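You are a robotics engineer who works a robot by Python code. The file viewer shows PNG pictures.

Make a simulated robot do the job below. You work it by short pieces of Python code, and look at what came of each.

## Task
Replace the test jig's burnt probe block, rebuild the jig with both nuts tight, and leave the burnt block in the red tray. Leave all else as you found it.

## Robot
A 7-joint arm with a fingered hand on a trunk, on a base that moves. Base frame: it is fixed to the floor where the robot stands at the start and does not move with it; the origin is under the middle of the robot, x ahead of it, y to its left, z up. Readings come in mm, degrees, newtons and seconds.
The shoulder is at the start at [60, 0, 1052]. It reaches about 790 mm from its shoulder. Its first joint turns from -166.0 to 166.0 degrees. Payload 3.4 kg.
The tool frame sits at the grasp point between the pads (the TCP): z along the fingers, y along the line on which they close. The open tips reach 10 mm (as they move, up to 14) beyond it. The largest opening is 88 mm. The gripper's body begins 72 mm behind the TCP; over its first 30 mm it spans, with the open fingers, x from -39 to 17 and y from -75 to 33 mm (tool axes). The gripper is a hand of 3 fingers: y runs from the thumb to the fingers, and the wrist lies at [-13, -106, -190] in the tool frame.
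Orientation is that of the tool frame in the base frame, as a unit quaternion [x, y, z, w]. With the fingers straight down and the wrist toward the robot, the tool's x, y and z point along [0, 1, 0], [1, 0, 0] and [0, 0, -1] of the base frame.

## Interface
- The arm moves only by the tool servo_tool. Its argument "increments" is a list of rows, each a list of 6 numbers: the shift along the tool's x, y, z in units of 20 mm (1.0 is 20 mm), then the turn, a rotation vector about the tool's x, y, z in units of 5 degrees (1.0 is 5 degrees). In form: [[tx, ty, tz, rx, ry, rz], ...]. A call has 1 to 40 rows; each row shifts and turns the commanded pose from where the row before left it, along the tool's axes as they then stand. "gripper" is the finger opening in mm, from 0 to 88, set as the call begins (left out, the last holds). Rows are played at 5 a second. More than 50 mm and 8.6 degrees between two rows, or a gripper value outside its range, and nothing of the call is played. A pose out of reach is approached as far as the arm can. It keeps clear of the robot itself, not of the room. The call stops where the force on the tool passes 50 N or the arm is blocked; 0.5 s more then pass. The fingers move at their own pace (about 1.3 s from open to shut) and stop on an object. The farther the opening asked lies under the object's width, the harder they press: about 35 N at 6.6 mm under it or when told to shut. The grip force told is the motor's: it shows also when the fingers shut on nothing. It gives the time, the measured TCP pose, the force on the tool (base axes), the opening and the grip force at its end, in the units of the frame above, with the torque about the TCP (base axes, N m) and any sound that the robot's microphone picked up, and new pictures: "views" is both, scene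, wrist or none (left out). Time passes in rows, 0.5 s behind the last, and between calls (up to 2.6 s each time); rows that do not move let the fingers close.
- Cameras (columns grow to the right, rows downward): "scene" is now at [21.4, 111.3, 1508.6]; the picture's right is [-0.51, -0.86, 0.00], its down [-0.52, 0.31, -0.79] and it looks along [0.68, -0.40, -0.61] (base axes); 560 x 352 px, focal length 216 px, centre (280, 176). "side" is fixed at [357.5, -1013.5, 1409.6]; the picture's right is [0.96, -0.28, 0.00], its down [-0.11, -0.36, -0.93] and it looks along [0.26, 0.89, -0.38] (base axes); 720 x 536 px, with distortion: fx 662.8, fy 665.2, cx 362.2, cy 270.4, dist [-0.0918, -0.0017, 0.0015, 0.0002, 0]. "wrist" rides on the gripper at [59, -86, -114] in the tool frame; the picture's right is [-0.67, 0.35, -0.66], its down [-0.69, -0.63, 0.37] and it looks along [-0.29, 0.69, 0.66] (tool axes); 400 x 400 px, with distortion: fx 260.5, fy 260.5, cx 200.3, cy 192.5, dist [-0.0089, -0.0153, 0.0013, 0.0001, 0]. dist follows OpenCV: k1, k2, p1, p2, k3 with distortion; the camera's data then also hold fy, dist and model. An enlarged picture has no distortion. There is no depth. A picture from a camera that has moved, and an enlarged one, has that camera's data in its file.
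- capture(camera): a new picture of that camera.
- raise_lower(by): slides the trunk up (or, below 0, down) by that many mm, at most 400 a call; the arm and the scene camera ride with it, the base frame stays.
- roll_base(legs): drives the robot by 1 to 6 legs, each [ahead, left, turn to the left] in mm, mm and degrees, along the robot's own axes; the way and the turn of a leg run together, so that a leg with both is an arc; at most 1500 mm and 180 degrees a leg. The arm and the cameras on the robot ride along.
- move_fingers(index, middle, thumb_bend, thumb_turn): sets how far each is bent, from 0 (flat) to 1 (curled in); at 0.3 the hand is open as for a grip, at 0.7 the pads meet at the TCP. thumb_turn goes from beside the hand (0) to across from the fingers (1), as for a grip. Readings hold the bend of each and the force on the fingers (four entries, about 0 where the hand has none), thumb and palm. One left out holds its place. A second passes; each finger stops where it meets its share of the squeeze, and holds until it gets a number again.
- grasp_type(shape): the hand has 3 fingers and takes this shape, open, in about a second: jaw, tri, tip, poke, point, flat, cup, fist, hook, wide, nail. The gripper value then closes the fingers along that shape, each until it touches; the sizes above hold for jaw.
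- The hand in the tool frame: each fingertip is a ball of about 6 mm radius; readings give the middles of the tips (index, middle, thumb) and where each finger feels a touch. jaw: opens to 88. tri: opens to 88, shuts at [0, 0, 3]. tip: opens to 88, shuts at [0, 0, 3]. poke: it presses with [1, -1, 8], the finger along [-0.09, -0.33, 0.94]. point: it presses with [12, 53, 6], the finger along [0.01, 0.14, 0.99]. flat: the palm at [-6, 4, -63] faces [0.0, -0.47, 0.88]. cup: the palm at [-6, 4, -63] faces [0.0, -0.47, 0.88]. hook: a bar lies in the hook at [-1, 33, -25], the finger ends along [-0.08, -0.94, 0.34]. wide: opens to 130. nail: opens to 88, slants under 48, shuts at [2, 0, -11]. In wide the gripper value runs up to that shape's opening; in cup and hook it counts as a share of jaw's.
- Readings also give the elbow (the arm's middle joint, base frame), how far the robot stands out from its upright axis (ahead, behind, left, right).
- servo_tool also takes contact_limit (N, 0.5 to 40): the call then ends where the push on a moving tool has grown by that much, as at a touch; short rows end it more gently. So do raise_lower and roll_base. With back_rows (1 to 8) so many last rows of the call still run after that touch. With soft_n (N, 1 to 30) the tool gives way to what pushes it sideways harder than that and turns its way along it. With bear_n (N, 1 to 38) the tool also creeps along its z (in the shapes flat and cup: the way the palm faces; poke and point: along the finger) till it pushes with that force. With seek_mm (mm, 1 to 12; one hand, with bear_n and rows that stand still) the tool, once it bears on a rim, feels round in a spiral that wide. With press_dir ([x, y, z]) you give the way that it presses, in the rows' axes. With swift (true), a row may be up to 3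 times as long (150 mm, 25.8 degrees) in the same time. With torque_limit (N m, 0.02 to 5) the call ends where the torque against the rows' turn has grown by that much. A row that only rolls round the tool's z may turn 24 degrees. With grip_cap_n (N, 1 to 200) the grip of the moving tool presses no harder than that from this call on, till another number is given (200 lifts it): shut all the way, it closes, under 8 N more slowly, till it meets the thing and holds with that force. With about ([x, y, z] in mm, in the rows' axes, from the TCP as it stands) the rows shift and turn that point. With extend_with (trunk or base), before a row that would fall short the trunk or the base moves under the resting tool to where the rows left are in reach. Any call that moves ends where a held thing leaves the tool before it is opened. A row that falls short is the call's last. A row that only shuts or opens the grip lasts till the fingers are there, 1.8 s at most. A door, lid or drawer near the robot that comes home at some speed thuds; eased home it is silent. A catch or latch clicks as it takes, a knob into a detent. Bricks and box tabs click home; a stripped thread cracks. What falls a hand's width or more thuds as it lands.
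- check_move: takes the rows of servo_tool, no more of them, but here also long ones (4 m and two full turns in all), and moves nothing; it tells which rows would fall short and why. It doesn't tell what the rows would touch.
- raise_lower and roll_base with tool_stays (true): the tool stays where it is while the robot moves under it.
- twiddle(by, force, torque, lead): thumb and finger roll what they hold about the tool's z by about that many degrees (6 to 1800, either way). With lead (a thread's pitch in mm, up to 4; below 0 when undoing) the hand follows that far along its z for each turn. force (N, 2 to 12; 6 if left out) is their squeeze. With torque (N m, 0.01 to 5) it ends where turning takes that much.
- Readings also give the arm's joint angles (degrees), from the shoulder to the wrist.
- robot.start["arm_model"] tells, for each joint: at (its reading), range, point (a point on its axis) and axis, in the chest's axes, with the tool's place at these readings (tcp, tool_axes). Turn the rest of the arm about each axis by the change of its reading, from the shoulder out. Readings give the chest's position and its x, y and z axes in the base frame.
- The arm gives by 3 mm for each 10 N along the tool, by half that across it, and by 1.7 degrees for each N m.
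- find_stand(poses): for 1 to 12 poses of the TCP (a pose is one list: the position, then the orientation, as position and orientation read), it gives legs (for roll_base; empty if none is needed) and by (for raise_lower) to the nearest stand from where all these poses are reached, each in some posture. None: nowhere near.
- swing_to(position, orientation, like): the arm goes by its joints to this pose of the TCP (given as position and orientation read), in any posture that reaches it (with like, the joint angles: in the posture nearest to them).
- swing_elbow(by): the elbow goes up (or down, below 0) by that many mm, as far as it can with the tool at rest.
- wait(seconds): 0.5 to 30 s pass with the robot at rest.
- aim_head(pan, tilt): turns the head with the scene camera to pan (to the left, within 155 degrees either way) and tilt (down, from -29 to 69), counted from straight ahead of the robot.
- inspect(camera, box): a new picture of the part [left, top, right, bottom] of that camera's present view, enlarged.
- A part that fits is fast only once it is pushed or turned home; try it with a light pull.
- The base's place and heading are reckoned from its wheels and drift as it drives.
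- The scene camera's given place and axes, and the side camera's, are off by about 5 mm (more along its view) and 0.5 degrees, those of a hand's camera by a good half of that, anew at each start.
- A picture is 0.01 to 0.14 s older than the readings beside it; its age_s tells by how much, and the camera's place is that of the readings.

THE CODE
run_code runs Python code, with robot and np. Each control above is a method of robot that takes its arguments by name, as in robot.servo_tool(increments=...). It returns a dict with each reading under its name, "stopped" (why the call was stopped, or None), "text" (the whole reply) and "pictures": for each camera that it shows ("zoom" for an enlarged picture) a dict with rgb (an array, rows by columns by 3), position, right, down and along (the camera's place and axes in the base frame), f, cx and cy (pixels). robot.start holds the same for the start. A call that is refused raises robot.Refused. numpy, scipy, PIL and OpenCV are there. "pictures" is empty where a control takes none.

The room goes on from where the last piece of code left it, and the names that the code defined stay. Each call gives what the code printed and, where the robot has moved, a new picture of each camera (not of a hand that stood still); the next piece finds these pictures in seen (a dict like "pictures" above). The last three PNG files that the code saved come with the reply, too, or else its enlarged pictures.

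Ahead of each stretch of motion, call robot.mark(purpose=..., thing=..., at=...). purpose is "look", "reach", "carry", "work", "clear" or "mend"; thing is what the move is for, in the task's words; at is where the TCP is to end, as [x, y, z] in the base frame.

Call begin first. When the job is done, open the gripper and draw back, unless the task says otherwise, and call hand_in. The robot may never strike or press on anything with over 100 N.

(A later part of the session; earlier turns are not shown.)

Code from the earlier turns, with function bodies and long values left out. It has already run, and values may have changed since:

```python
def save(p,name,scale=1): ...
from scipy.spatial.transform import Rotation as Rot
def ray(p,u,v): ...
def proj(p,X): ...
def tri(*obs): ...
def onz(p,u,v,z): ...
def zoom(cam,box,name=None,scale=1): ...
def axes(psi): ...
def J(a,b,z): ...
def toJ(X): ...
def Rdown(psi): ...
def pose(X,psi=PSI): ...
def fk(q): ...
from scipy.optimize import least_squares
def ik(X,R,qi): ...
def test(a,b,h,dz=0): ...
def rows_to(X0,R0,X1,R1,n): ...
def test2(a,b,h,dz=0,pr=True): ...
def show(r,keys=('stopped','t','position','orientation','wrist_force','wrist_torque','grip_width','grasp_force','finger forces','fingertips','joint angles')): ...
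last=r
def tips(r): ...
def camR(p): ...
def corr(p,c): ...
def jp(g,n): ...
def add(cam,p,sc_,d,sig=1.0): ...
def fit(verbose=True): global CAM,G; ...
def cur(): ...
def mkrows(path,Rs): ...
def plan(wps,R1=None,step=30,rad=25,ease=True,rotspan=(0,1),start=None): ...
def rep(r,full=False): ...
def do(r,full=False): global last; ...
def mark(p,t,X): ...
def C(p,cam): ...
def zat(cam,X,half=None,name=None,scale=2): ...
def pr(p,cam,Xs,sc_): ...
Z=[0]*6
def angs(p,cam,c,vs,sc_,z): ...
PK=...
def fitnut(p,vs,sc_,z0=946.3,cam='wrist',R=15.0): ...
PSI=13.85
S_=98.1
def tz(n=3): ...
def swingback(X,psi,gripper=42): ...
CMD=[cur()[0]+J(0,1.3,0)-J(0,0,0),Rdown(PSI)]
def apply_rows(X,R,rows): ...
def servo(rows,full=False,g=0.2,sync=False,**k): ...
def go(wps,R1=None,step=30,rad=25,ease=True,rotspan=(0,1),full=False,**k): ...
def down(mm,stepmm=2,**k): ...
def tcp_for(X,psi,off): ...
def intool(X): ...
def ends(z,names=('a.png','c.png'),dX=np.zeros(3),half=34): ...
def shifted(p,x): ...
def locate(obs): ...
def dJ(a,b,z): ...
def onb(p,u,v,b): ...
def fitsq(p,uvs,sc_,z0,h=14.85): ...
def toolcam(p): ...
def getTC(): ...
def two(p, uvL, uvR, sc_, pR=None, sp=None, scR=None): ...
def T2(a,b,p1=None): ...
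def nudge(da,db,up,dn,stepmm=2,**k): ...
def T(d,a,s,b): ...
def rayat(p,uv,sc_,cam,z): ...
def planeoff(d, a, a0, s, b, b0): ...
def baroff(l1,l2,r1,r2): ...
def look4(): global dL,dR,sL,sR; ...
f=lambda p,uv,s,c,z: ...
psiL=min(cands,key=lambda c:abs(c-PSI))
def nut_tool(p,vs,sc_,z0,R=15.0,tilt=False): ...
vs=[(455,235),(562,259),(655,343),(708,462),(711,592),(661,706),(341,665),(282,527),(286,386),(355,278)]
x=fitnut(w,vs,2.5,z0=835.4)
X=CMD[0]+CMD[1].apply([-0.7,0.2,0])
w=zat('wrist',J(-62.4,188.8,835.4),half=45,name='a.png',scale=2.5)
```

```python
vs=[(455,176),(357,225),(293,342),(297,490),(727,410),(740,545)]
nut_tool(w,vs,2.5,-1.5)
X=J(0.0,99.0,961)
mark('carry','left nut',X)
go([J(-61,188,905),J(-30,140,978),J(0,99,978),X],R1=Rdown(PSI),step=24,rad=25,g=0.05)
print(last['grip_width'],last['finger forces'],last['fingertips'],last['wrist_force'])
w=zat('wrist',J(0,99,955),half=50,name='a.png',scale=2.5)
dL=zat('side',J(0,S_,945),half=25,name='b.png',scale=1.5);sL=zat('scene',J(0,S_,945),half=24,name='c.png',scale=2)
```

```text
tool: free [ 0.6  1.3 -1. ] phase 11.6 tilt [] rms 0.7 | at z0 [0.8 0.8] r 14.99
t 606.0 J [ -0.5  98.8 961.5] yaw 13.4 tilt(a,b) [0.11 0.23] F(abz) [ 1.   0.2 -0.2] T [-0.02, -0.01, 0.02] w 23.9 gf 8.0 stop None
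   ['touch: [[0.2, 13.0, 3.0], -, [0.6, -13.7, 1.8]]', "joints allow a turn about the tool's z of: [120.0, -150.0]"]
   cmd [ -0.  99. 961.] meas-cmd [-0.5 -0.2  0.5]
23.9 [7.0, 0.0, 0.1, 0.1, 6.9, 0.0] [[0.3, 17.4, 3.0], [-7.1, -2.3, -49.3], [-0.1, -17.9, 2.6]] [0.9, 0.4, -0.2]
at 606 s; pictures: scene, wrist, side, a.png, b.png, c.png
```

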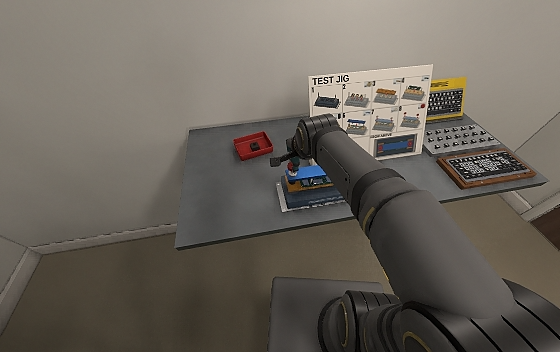

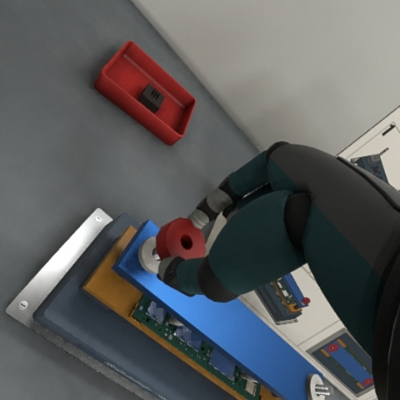

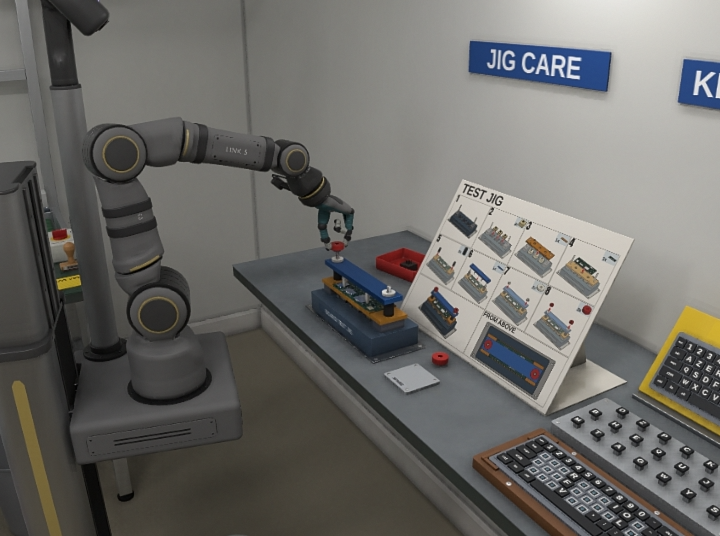

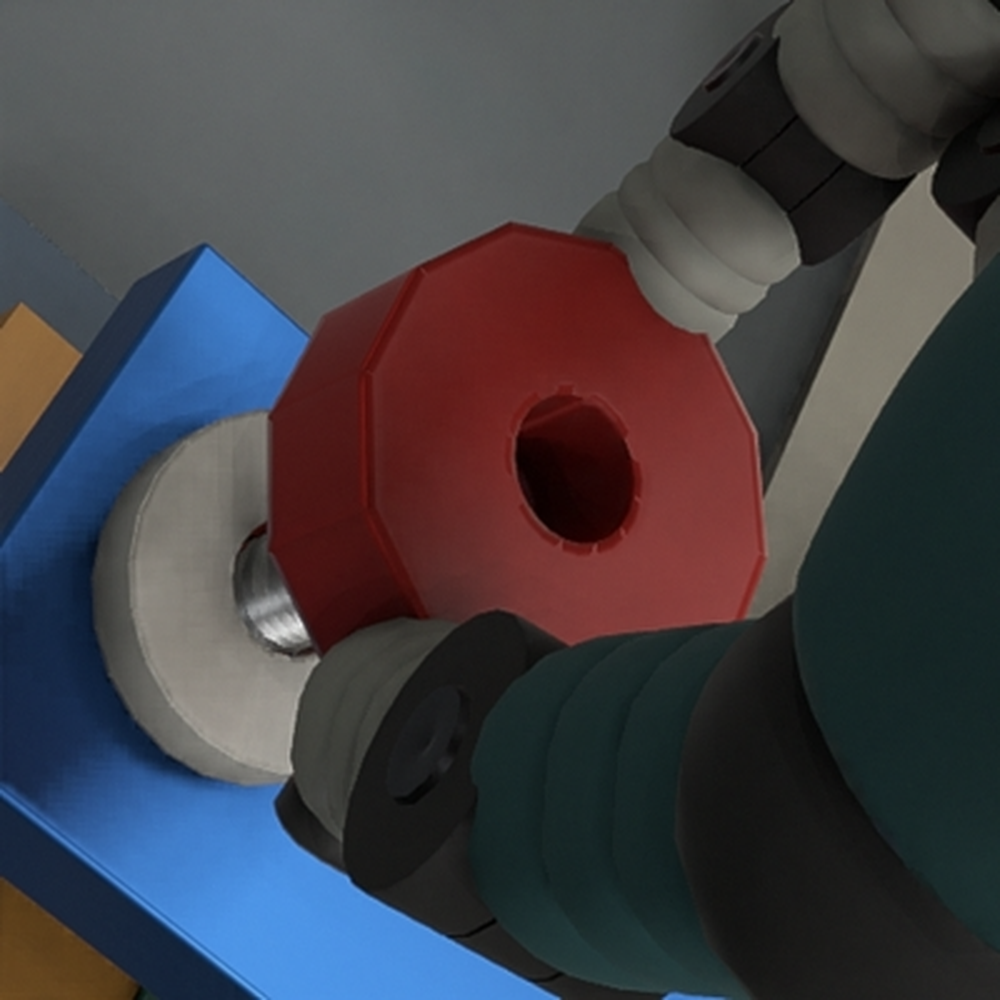

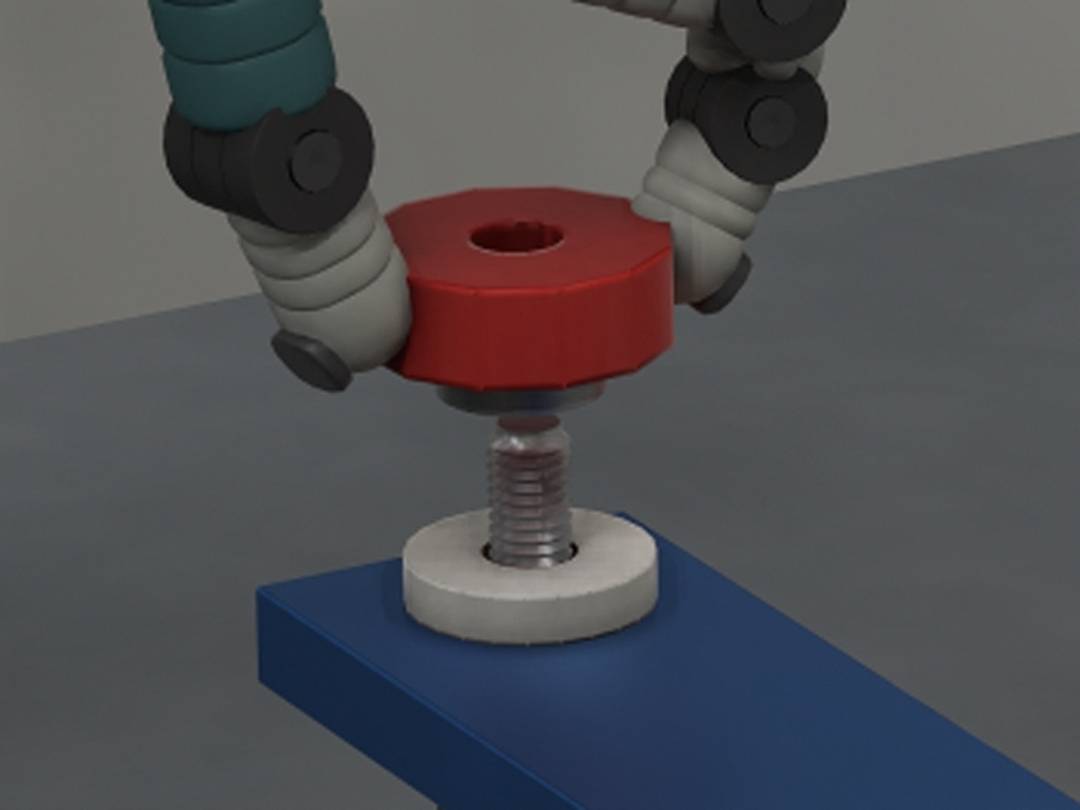

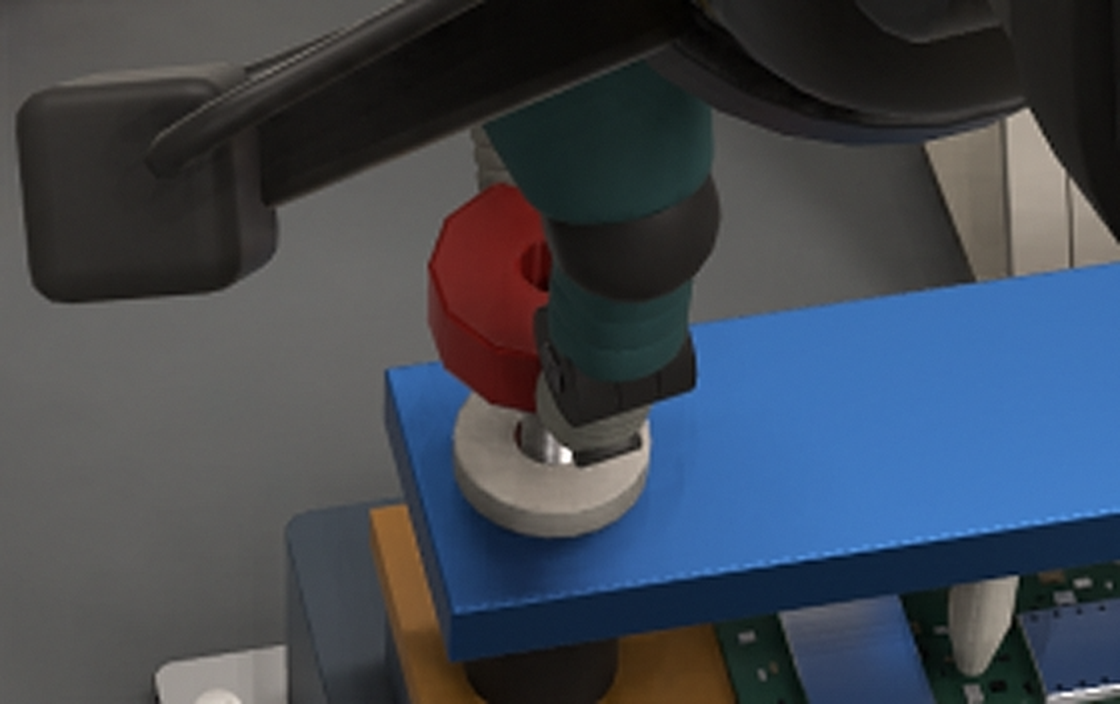

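```python
vs=[(513,222),(418,268),(361,375),(363,515),(758,436),(768,556)]
nut_tool(w,vs,2.5,-1.5);nut_tool(w,vs,2.5,-1.5,tilt=True)
mark('carry','left nut',J(0.2,98.5,949.5))
nudge(0.2,-0.5,0,14,stepmm=2,contact_limit=2.5)
print(last['grip_width'],last['finger forces'],last['fingertips'],last['wrist_force'])
w=zat('wrist',J(0,99,950),half=50,name='a.png',scale=2.5)
dL=zat('side',J(0,S_,945),half=25,name='b.png',scale=1.5);sL=zat('scene',J(0,S_,945),half=24,name='c.png',scale=2)
```

```text
tool: free [ 1.2 -0.5 -2.8] phase 11.4 tilt [] rms 0.91 | at z0 [0.5 0.4] r 15.22
tool: free [ 0.6  0.6 -1.3] phase 11.5 tilt [-2.2 -0.1] rms 0.51 | at z0 [0.5 0.4] r 15.22
t 608.5 J [  0.8  99.4 949.3] yaw 13.4 tilt(a,b) [0.11 0.23] F(abz) [-1.3 -0.9  0.7] T [-0.04, -0.01, -0.03] w 24.3 gf 7.6 stop stopped in row 9: the force on the tool changed by as much as was asked; the commanded pose now lies on the row's line, as far along as the tool got
   ['touch: [[-0.4, 12.7, 2.8], -, [-0.4, -14.1, 2.3]]', "joints allow a turn about the tool's z of: [130.0, -150.0]", "stopped in row 9: the force on the tool changed by as much as was asked; the commanded pose now lies on the row's line, as far along as the tool got"]
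   cmd [  0.1  98.6 949.3] meas-cmd [0.7 0.8 0. ]
24.3 [6.6, 0.0, 0.0, 0.0, 7.8, 0.0] [[-0.2, 15.6, 2.8], [-7.1, -2.3, -49.3], [-0.1, -17.9, 2.6]] [-1.0, -1.2, 0.7]
at 608 s; pictures: scene, wrist, side, a.png, b.png, c.png
```

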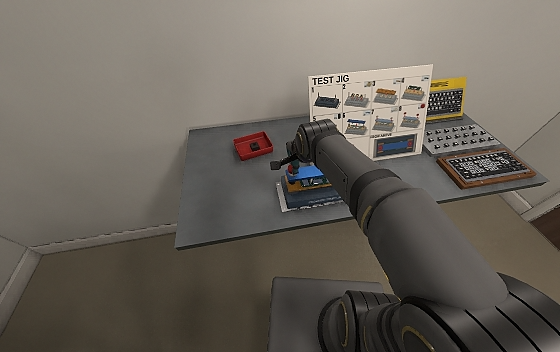

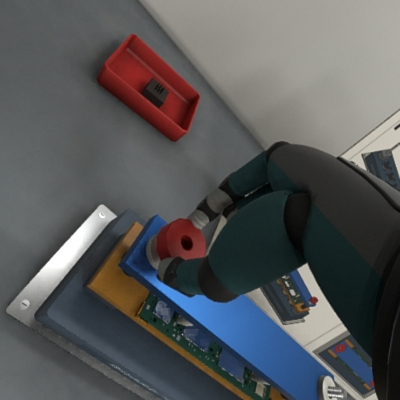

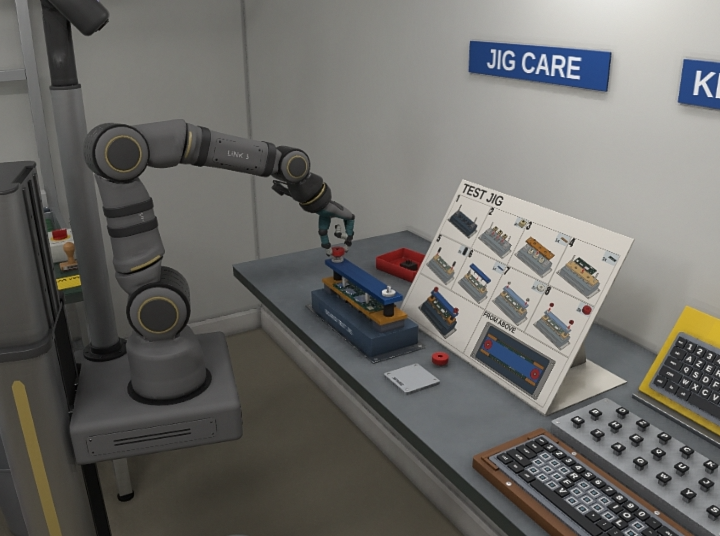

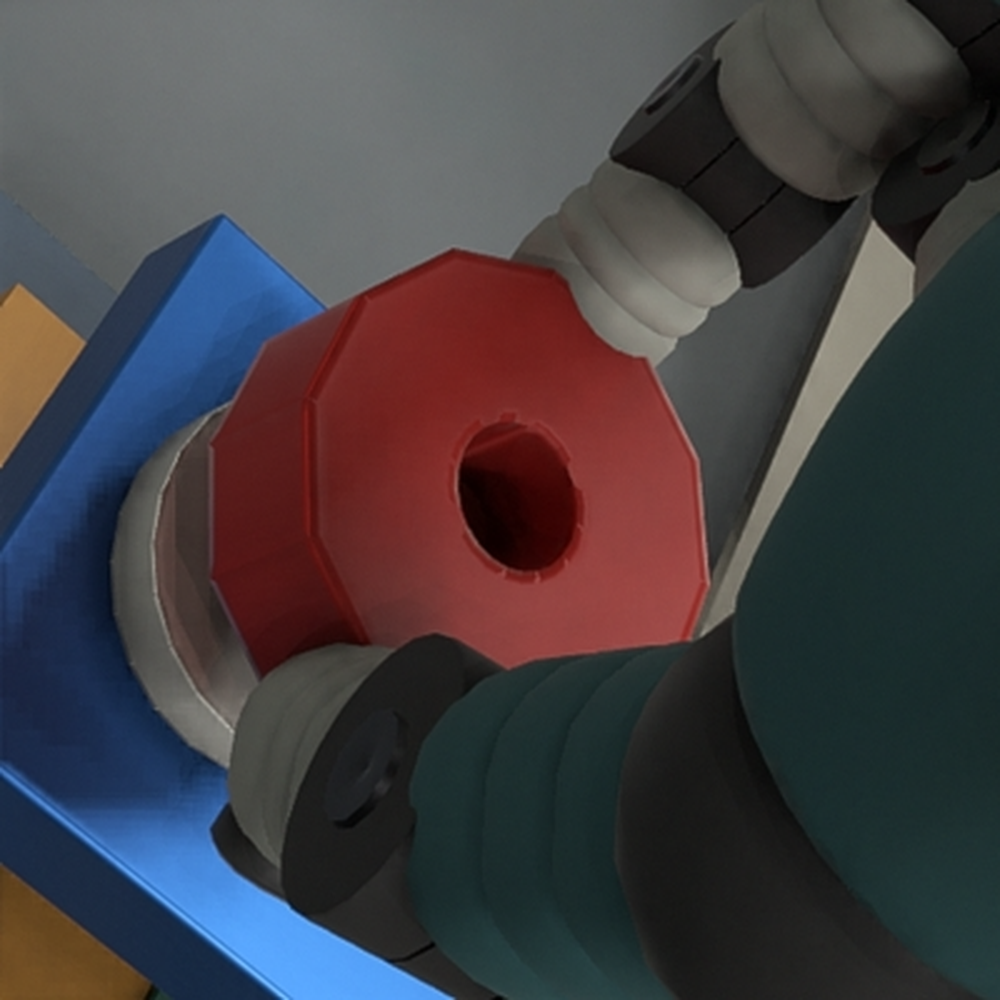

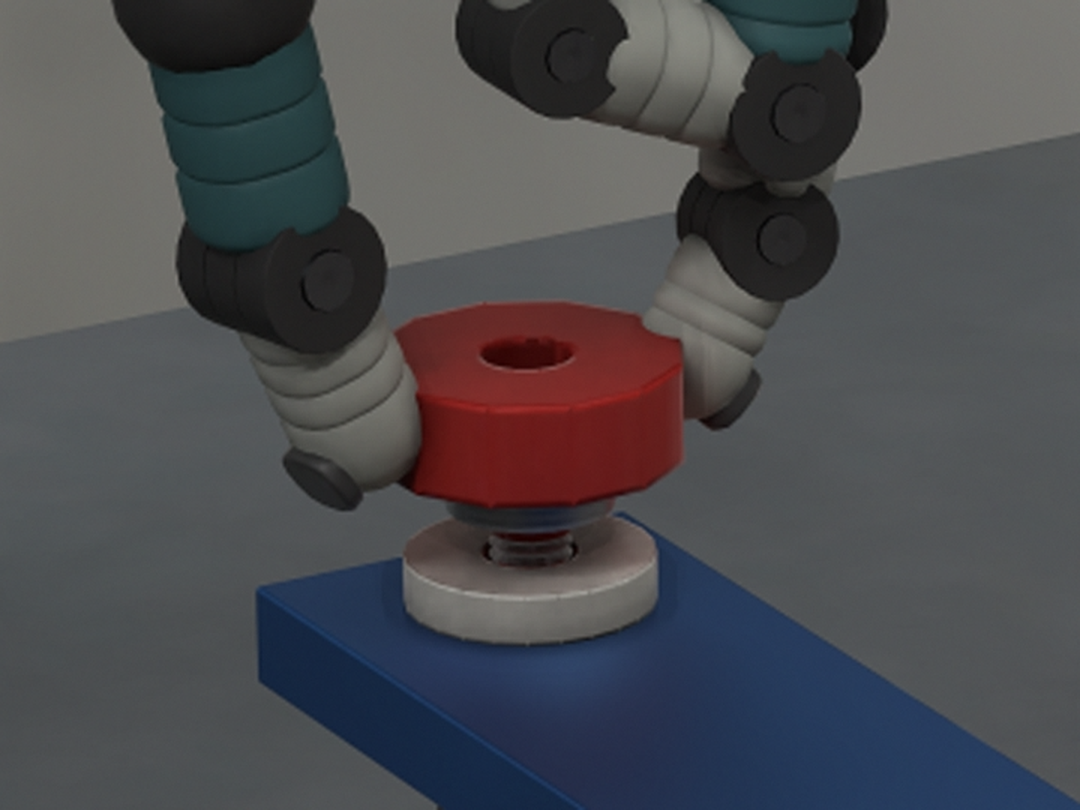

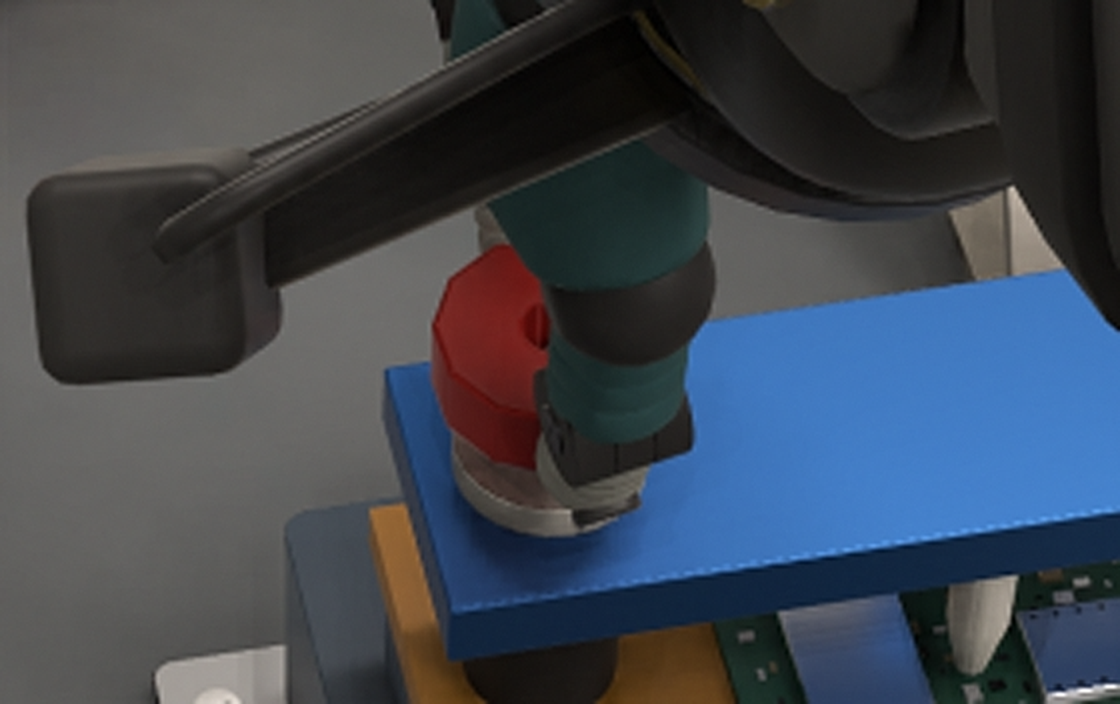

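```python
mark('work','left nut',J(0.2,98.6,944.6))
r=robot.twiddle(by=360,lead=1.25,force=6,torque=0.15)
do(r);print(r['text'])
CMD[0]=cur()[0];CMD[1]=cur()[1]
dL=zat('side',J(0,S_,945),half=25,name='b.png',scale=1.5)
w=zat('wrist',J(0,99,950),half=50,name='a.png',scale=2.5)
```

```text
t 630.9 J [  1.6 100.2 949. ] yaw 13.4 tilt(a,b) [0.11 0.23] F(abz) [ 0.  -0.7  0.6] T [-0.03, 0.01, -0.02] w 23.6 gf 0.0 stop None
   ['fingers rolled: 360.0', 'strokes: 11']
t: 630.9
position: [666.7, 214.6, 949.0]
orientation: [0.62, 0.785, 0.002, -0.001]
wrist_force: [0.2, -0.7, 0.6]
wrist_torque: [-0.03, 0.01, -0.02]
grip_width: 23.6
grasp_force: 0.0
shape: tip
bend: [0.57, 0.96, 0.64, 1.0]
finger forces: [0.0, 0.1, 0.0, 0.1, 0.0, 0.1]
fingertips: [[9.5, 20.2, 3.8], [-7.0, -2.5, -43.8], [-9.5, -20.5, 3.3]]
joint angles: [1.8, -15.2, 21.3, 122.4, 2.5, 35.0, 5.5]
elbow: [276.7, 84.7, 1202.8]
trunk travel left (down, up): [-415.0, 175.0]
robot x, y, heading: [254.2, 69.5, -0.2]
stands out: [453.0, 269.0, 269.0, 268.0]
chest position: [251.7, 70.5, 942.8]
chest axes: [[1.0, -0.003, 0.0006], [0.003, 1.0, -0.0007], [-0.0006, 0.0007, 1.0]]
head pan, tilt: [2.9, 50.1]
fingers rolled: 360.0
strokes: 11
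at 631 s; pictures: scene, wrist, side, b.png, a.png
```

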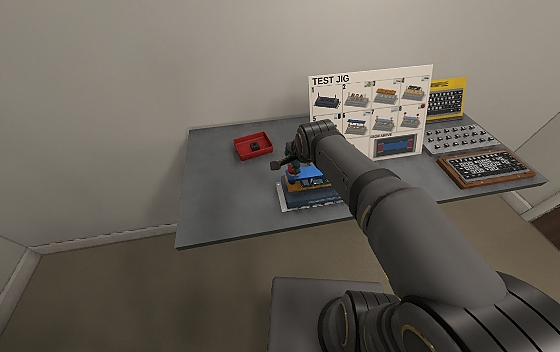

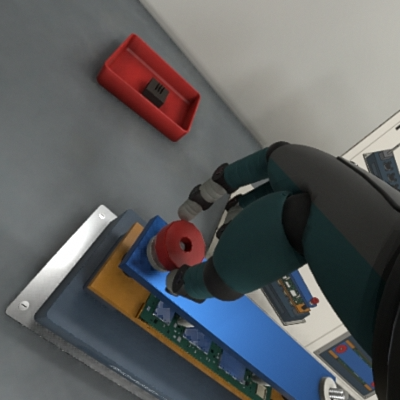

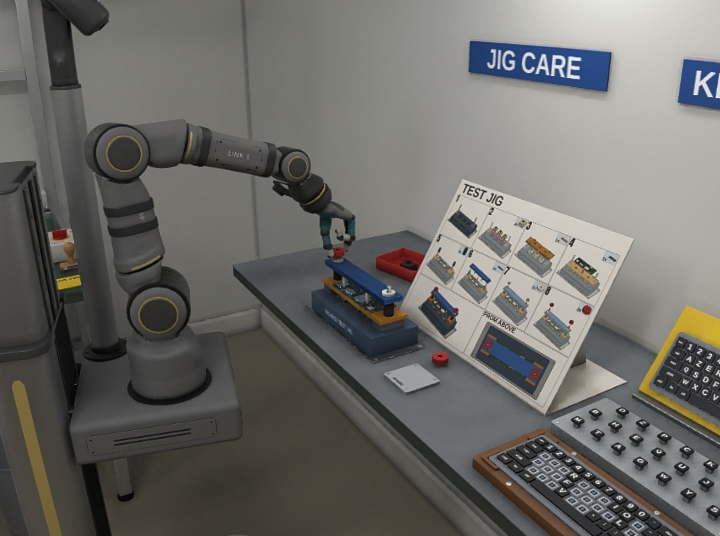

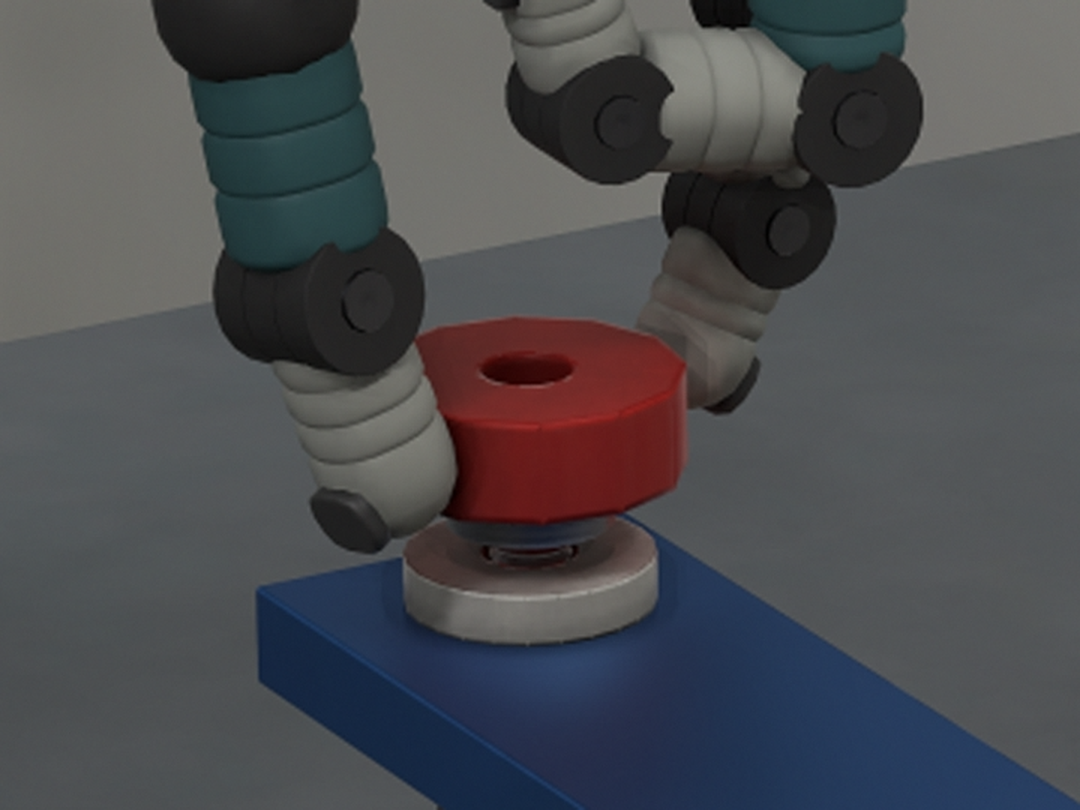

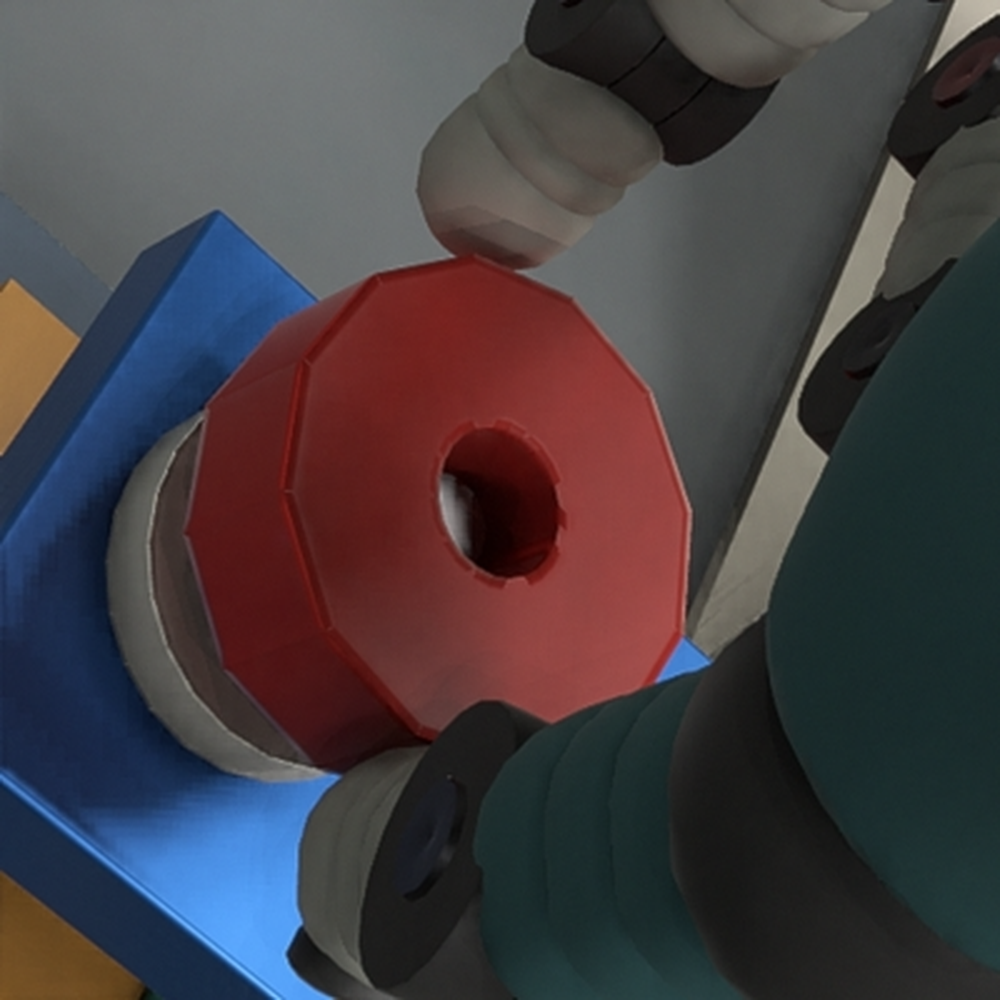

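```python
r=robot.twiddle(by=1100,lead=1.25,force=6,torque=0.15)
do(r);print([l for l in r['text'].split('\n') if not l.startswith(('chest','head','stands','robot x','trunk','elbow','joint a'))])
CMD[0]=cur()[0];CMD[1]=cur()[1]
dL=zat('side',J(0,S_,945),half=25,name='b.png',scale=1.5)
w=zat('wrist',J(0,99,946),half=50,name='a.png',scale=2.5)
```

```text
t 694.1 J [  0.9  99.2 944.6] yaw -32.0 tilt(a,b) [ 0.25 -0.05] F(abz) [-0.  -0.6  0.2] T [0.01, 0.04, -0.02] w 36.3 gf 0.0 stop the twist at the wrist rose to the torque asked for
   ['mean force: [0.05, 0.26, 0.22]', 'fingers rolled: 831.0', 'strokes: 24', 'stopped: the twist at the wrist rose to the torque asked for']
['t: 694.1', 'position: [666.2, 213.5, 944.6]', 'orientation: [0.875, 0.485, 0.002, 0.001]', 'wrist_force: [0.1, -0.6, 0.2]', 'mean force: [0.05, 0.26, 0.22]', 'wrist_torque: [0.01, 0.04, -0.02]', 'grip_width: 36.3', 'grasp_force: 0.0', 'shape: tip', 'bend: [0.54, 0.93, 0.52, 1.0]', 'finger forces: [0.1, 0.1, 0.0, 0.1, 0.0, 0.1]', 'fingertips: [[-0.3, 22.3, 2.5], [-8.1, -3.4, -39.8], [-0.9, -25.1, 1.8]]', 'fingers rolled: 831.0', 'strokes: 24', 'stopped: the twist at the wrist rose to the torque asked for']
at 694 s; pictures: scene, wrist, side, b.png, a.png
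```

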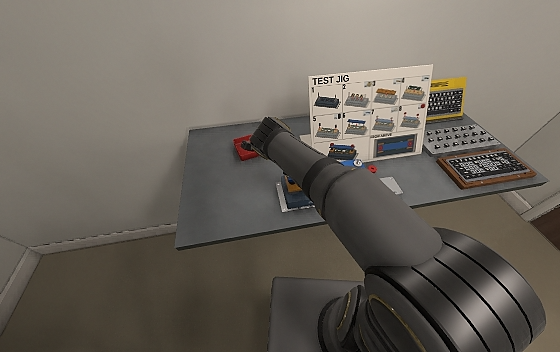

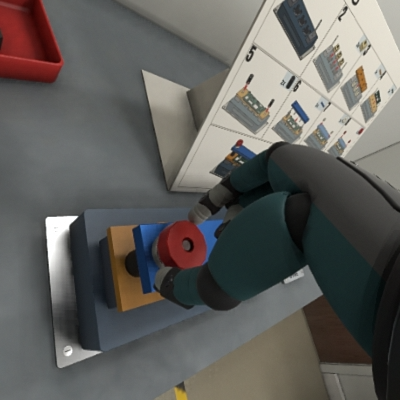

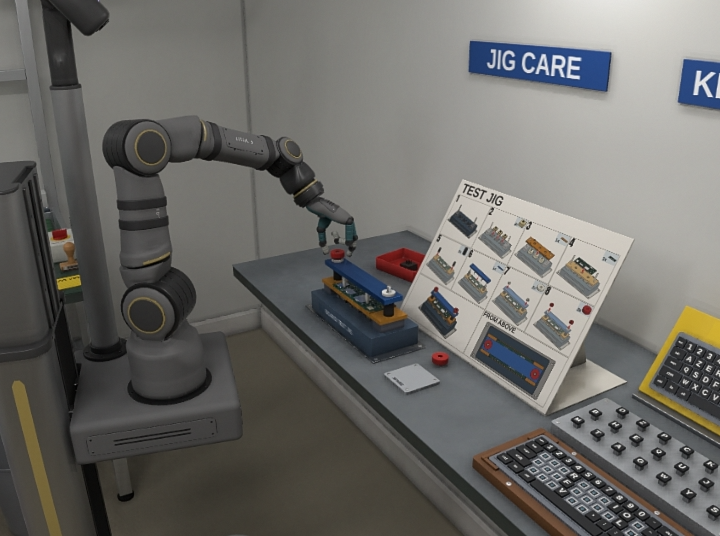

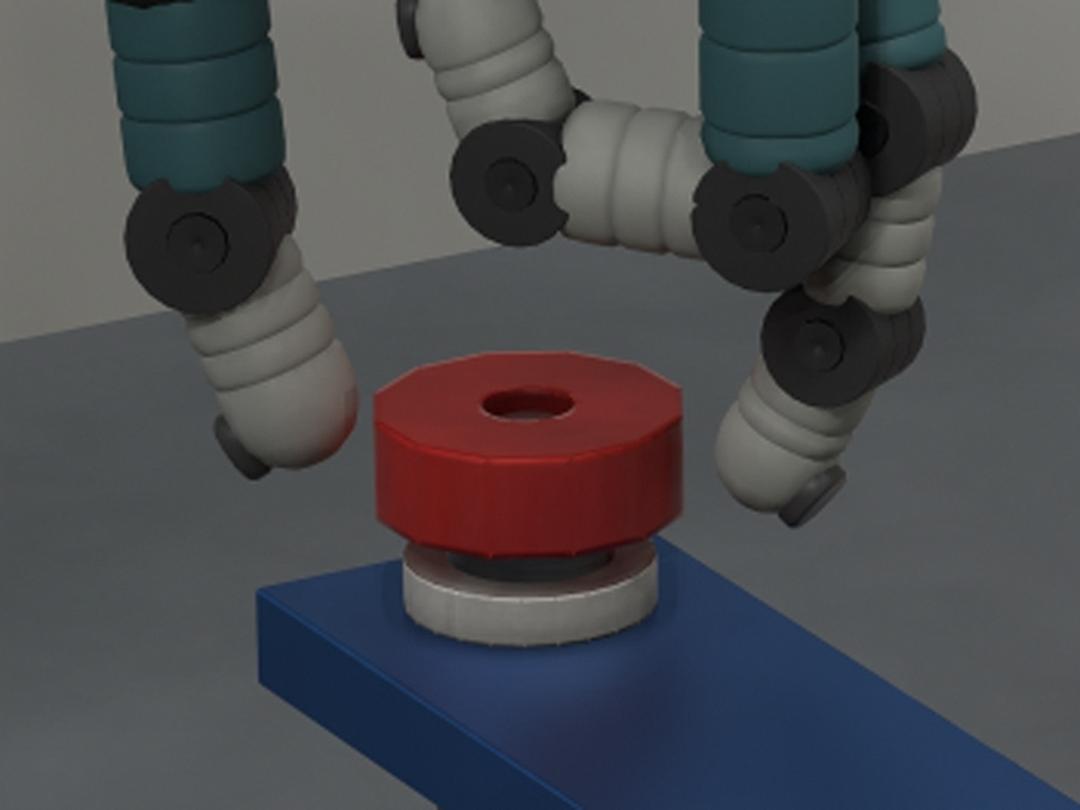

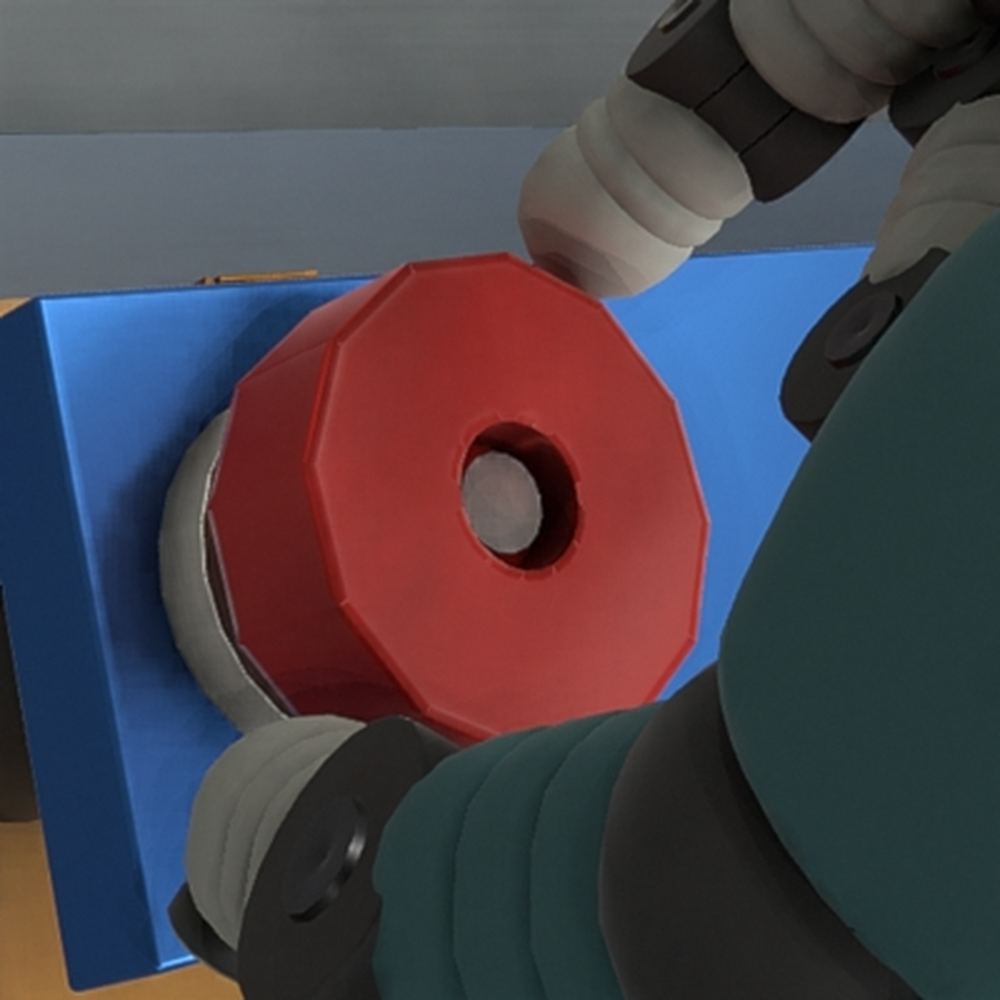

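```python
vs=[(410,262),(509,253),(676,399),(708,520),(697,642),(424,717),(341,604),(307,461),(333,342)]
fitnut(w,vs,2.5,z0=946.3);nut_tool(w,vs,2.5,-1.5,tilt=True)
print([k for k in r if 'sound' in k], type(PK), list(PK)[:30] if hasattr(PK,'__iter__') else PK)
s=zat('scene',J(43.7,-198.7,835),half=24,name='b.png',scale=2)
d2=zat('side',J(43.7,-198.7,835),half=28,name='c.png',scale=1.5)
```

```text
free [ -0.2  98.4 946.8] phase 0.8 rms 0.7 | at z0 [ -0.2  98.  946.3]
tool: free [-1.5  0.7 -0.6] phase 27.0 tilt [-0.4  0.2] rms 0.64 | at z0 [-1. -0.] r 14.9
[] <class 'dict'> ['nutL', 'washL', 'spacL', 'nutR', 'washR', 'spacR', 'bar', 'plate']
at 694 s; pictures: b.png, c.png
```

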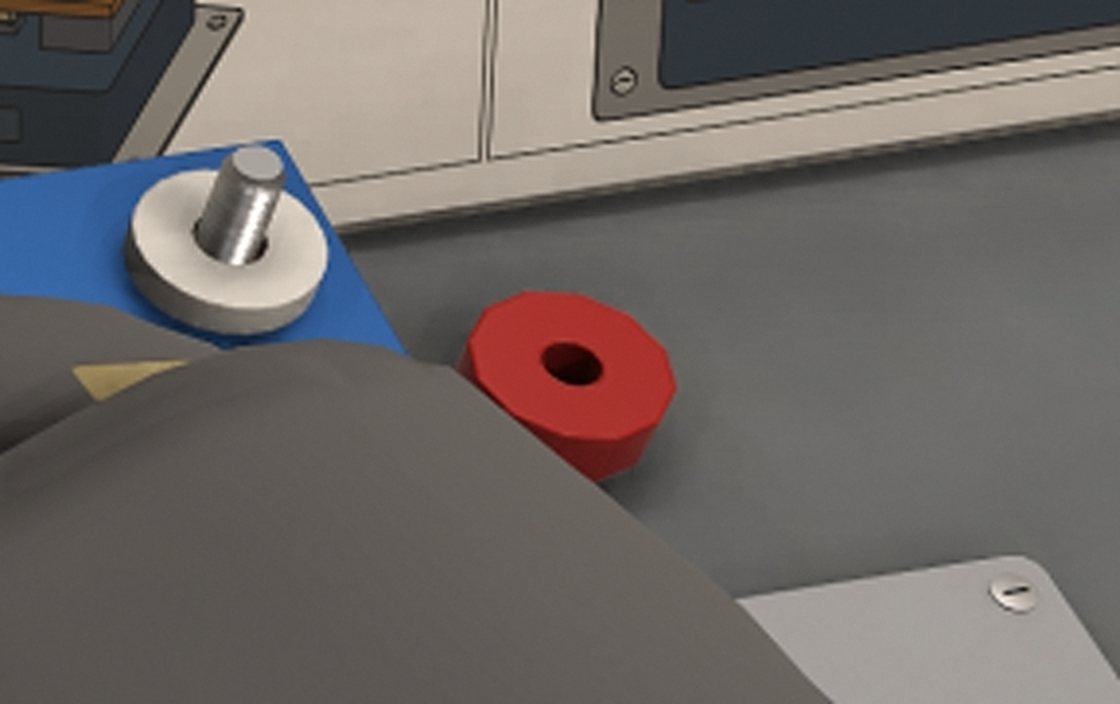

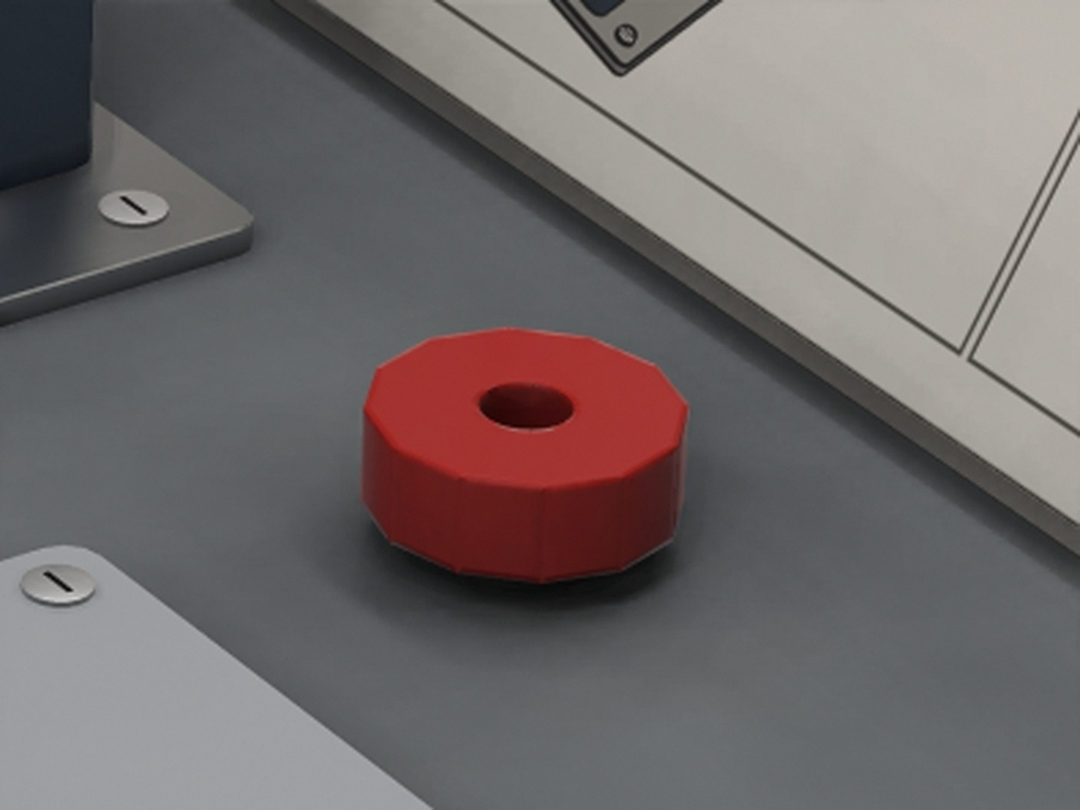

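```python
print(T(d2,(527,405),s,(572,363)))
vs=[(510,327),(590,337),(655,366),(688,408),(679,451),(627,481),(545,489),(460,478),(394,448),(364,405),(378,366),(431,339)]
x=fitnut(d2,vs,1.5,z0=835.4,cam='side')
ph=np.degrees(x[3])%30
cands=[ph+15+30*k for k in (-2,-1,0,1)];print(cands)
psiR=min(cands,key=lambda c:abs(c-PSI));print(psiR)
wp=[J(0.9,99.2,985),J(10,-130,985),J(42.5,-199.3,915),J(42.5,-199.3,850)]
rows=plan(wp,Rdown(psiR),30,35,True,(0.1,0.7),start=tuple(CMD));print(len(rows))
print(robot.check_move(increments=rows)['text'])
```

```text
(array([  41.8, -198.9,  835.9]), [0.2, 0.2])
free [  41.4 -199.6  836.2] phase 13.4 rms 1.08 | at z0 [  42.4 -198.5  835.4]
[np.float64(-31.639024478780755), np.float64(-1.6390244787807546), np.float64(28.360975521219245), np.float64(58.360975521219245)]
28.360975521219245
22
every row is in reach
fingertips at the last pose, as now bent (base frame): [[799.0, -55.0, 847.0], [780.0, -75.0, 890.0], [757.0, -79.0, 848.0]]
at 694 s; pictures: scene, wrist, side
```

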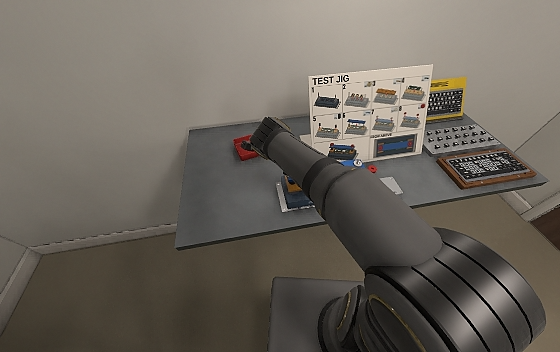

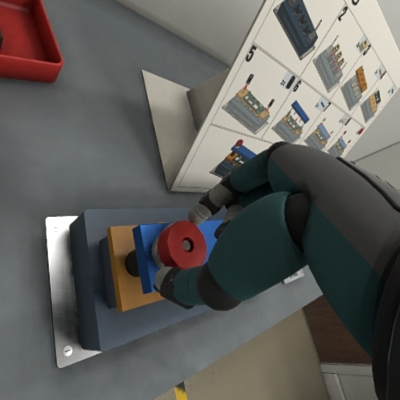

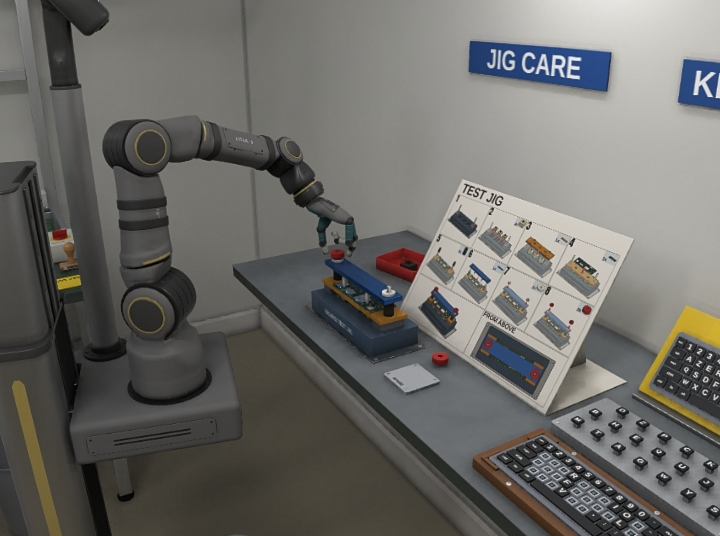

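```python
mark('reach','right nut',J(42.3,-199.2,834.2))
wp=[J(0.9,99.2,985),J(10,-130,985),J(42.3,-199.2,915),J(42.3,-199.2,850)]
go(wp,R1=Rdown(psiR),step=30,rad=35,rotspan=(0.1,0.7),gripper=43,g=0.05)
print(last['fingertips'],last['joint angles'])
w=zat('wrist',J(42.3,-199,835.4),half=45,name='a.png',scale=2.5)
d2=zat('side',J(42.3,-199,842),half=35,name='c.png',scale=1.5)
```

```text
t 699.0 J [  43.3 -199.3  851. ] yaw 28.2 tilt(a,b) [0.16 0.32] F(abz) [ 1.   0.9 -0.6] T [0.04, -0.02, 0.02] w 42.5 gf 0.0 stop None
   ["joints allow a turn about the tool's z of: [180.0, -80.0]"]
   cmd [  42.3 -199.2  850. ] meas-cmd [ 1.  -0.1  1. ]
[[0.2, 27.2, 2.3], [-8.1, -3.4, -39.8], [0.0, -27.9, 1.4]] [21.7, 24.9, -7.5, 94.9, 47.7, 48.3, -85.2]
at 699 s; pictures: scene, wrist, side, a.png, c.png
```

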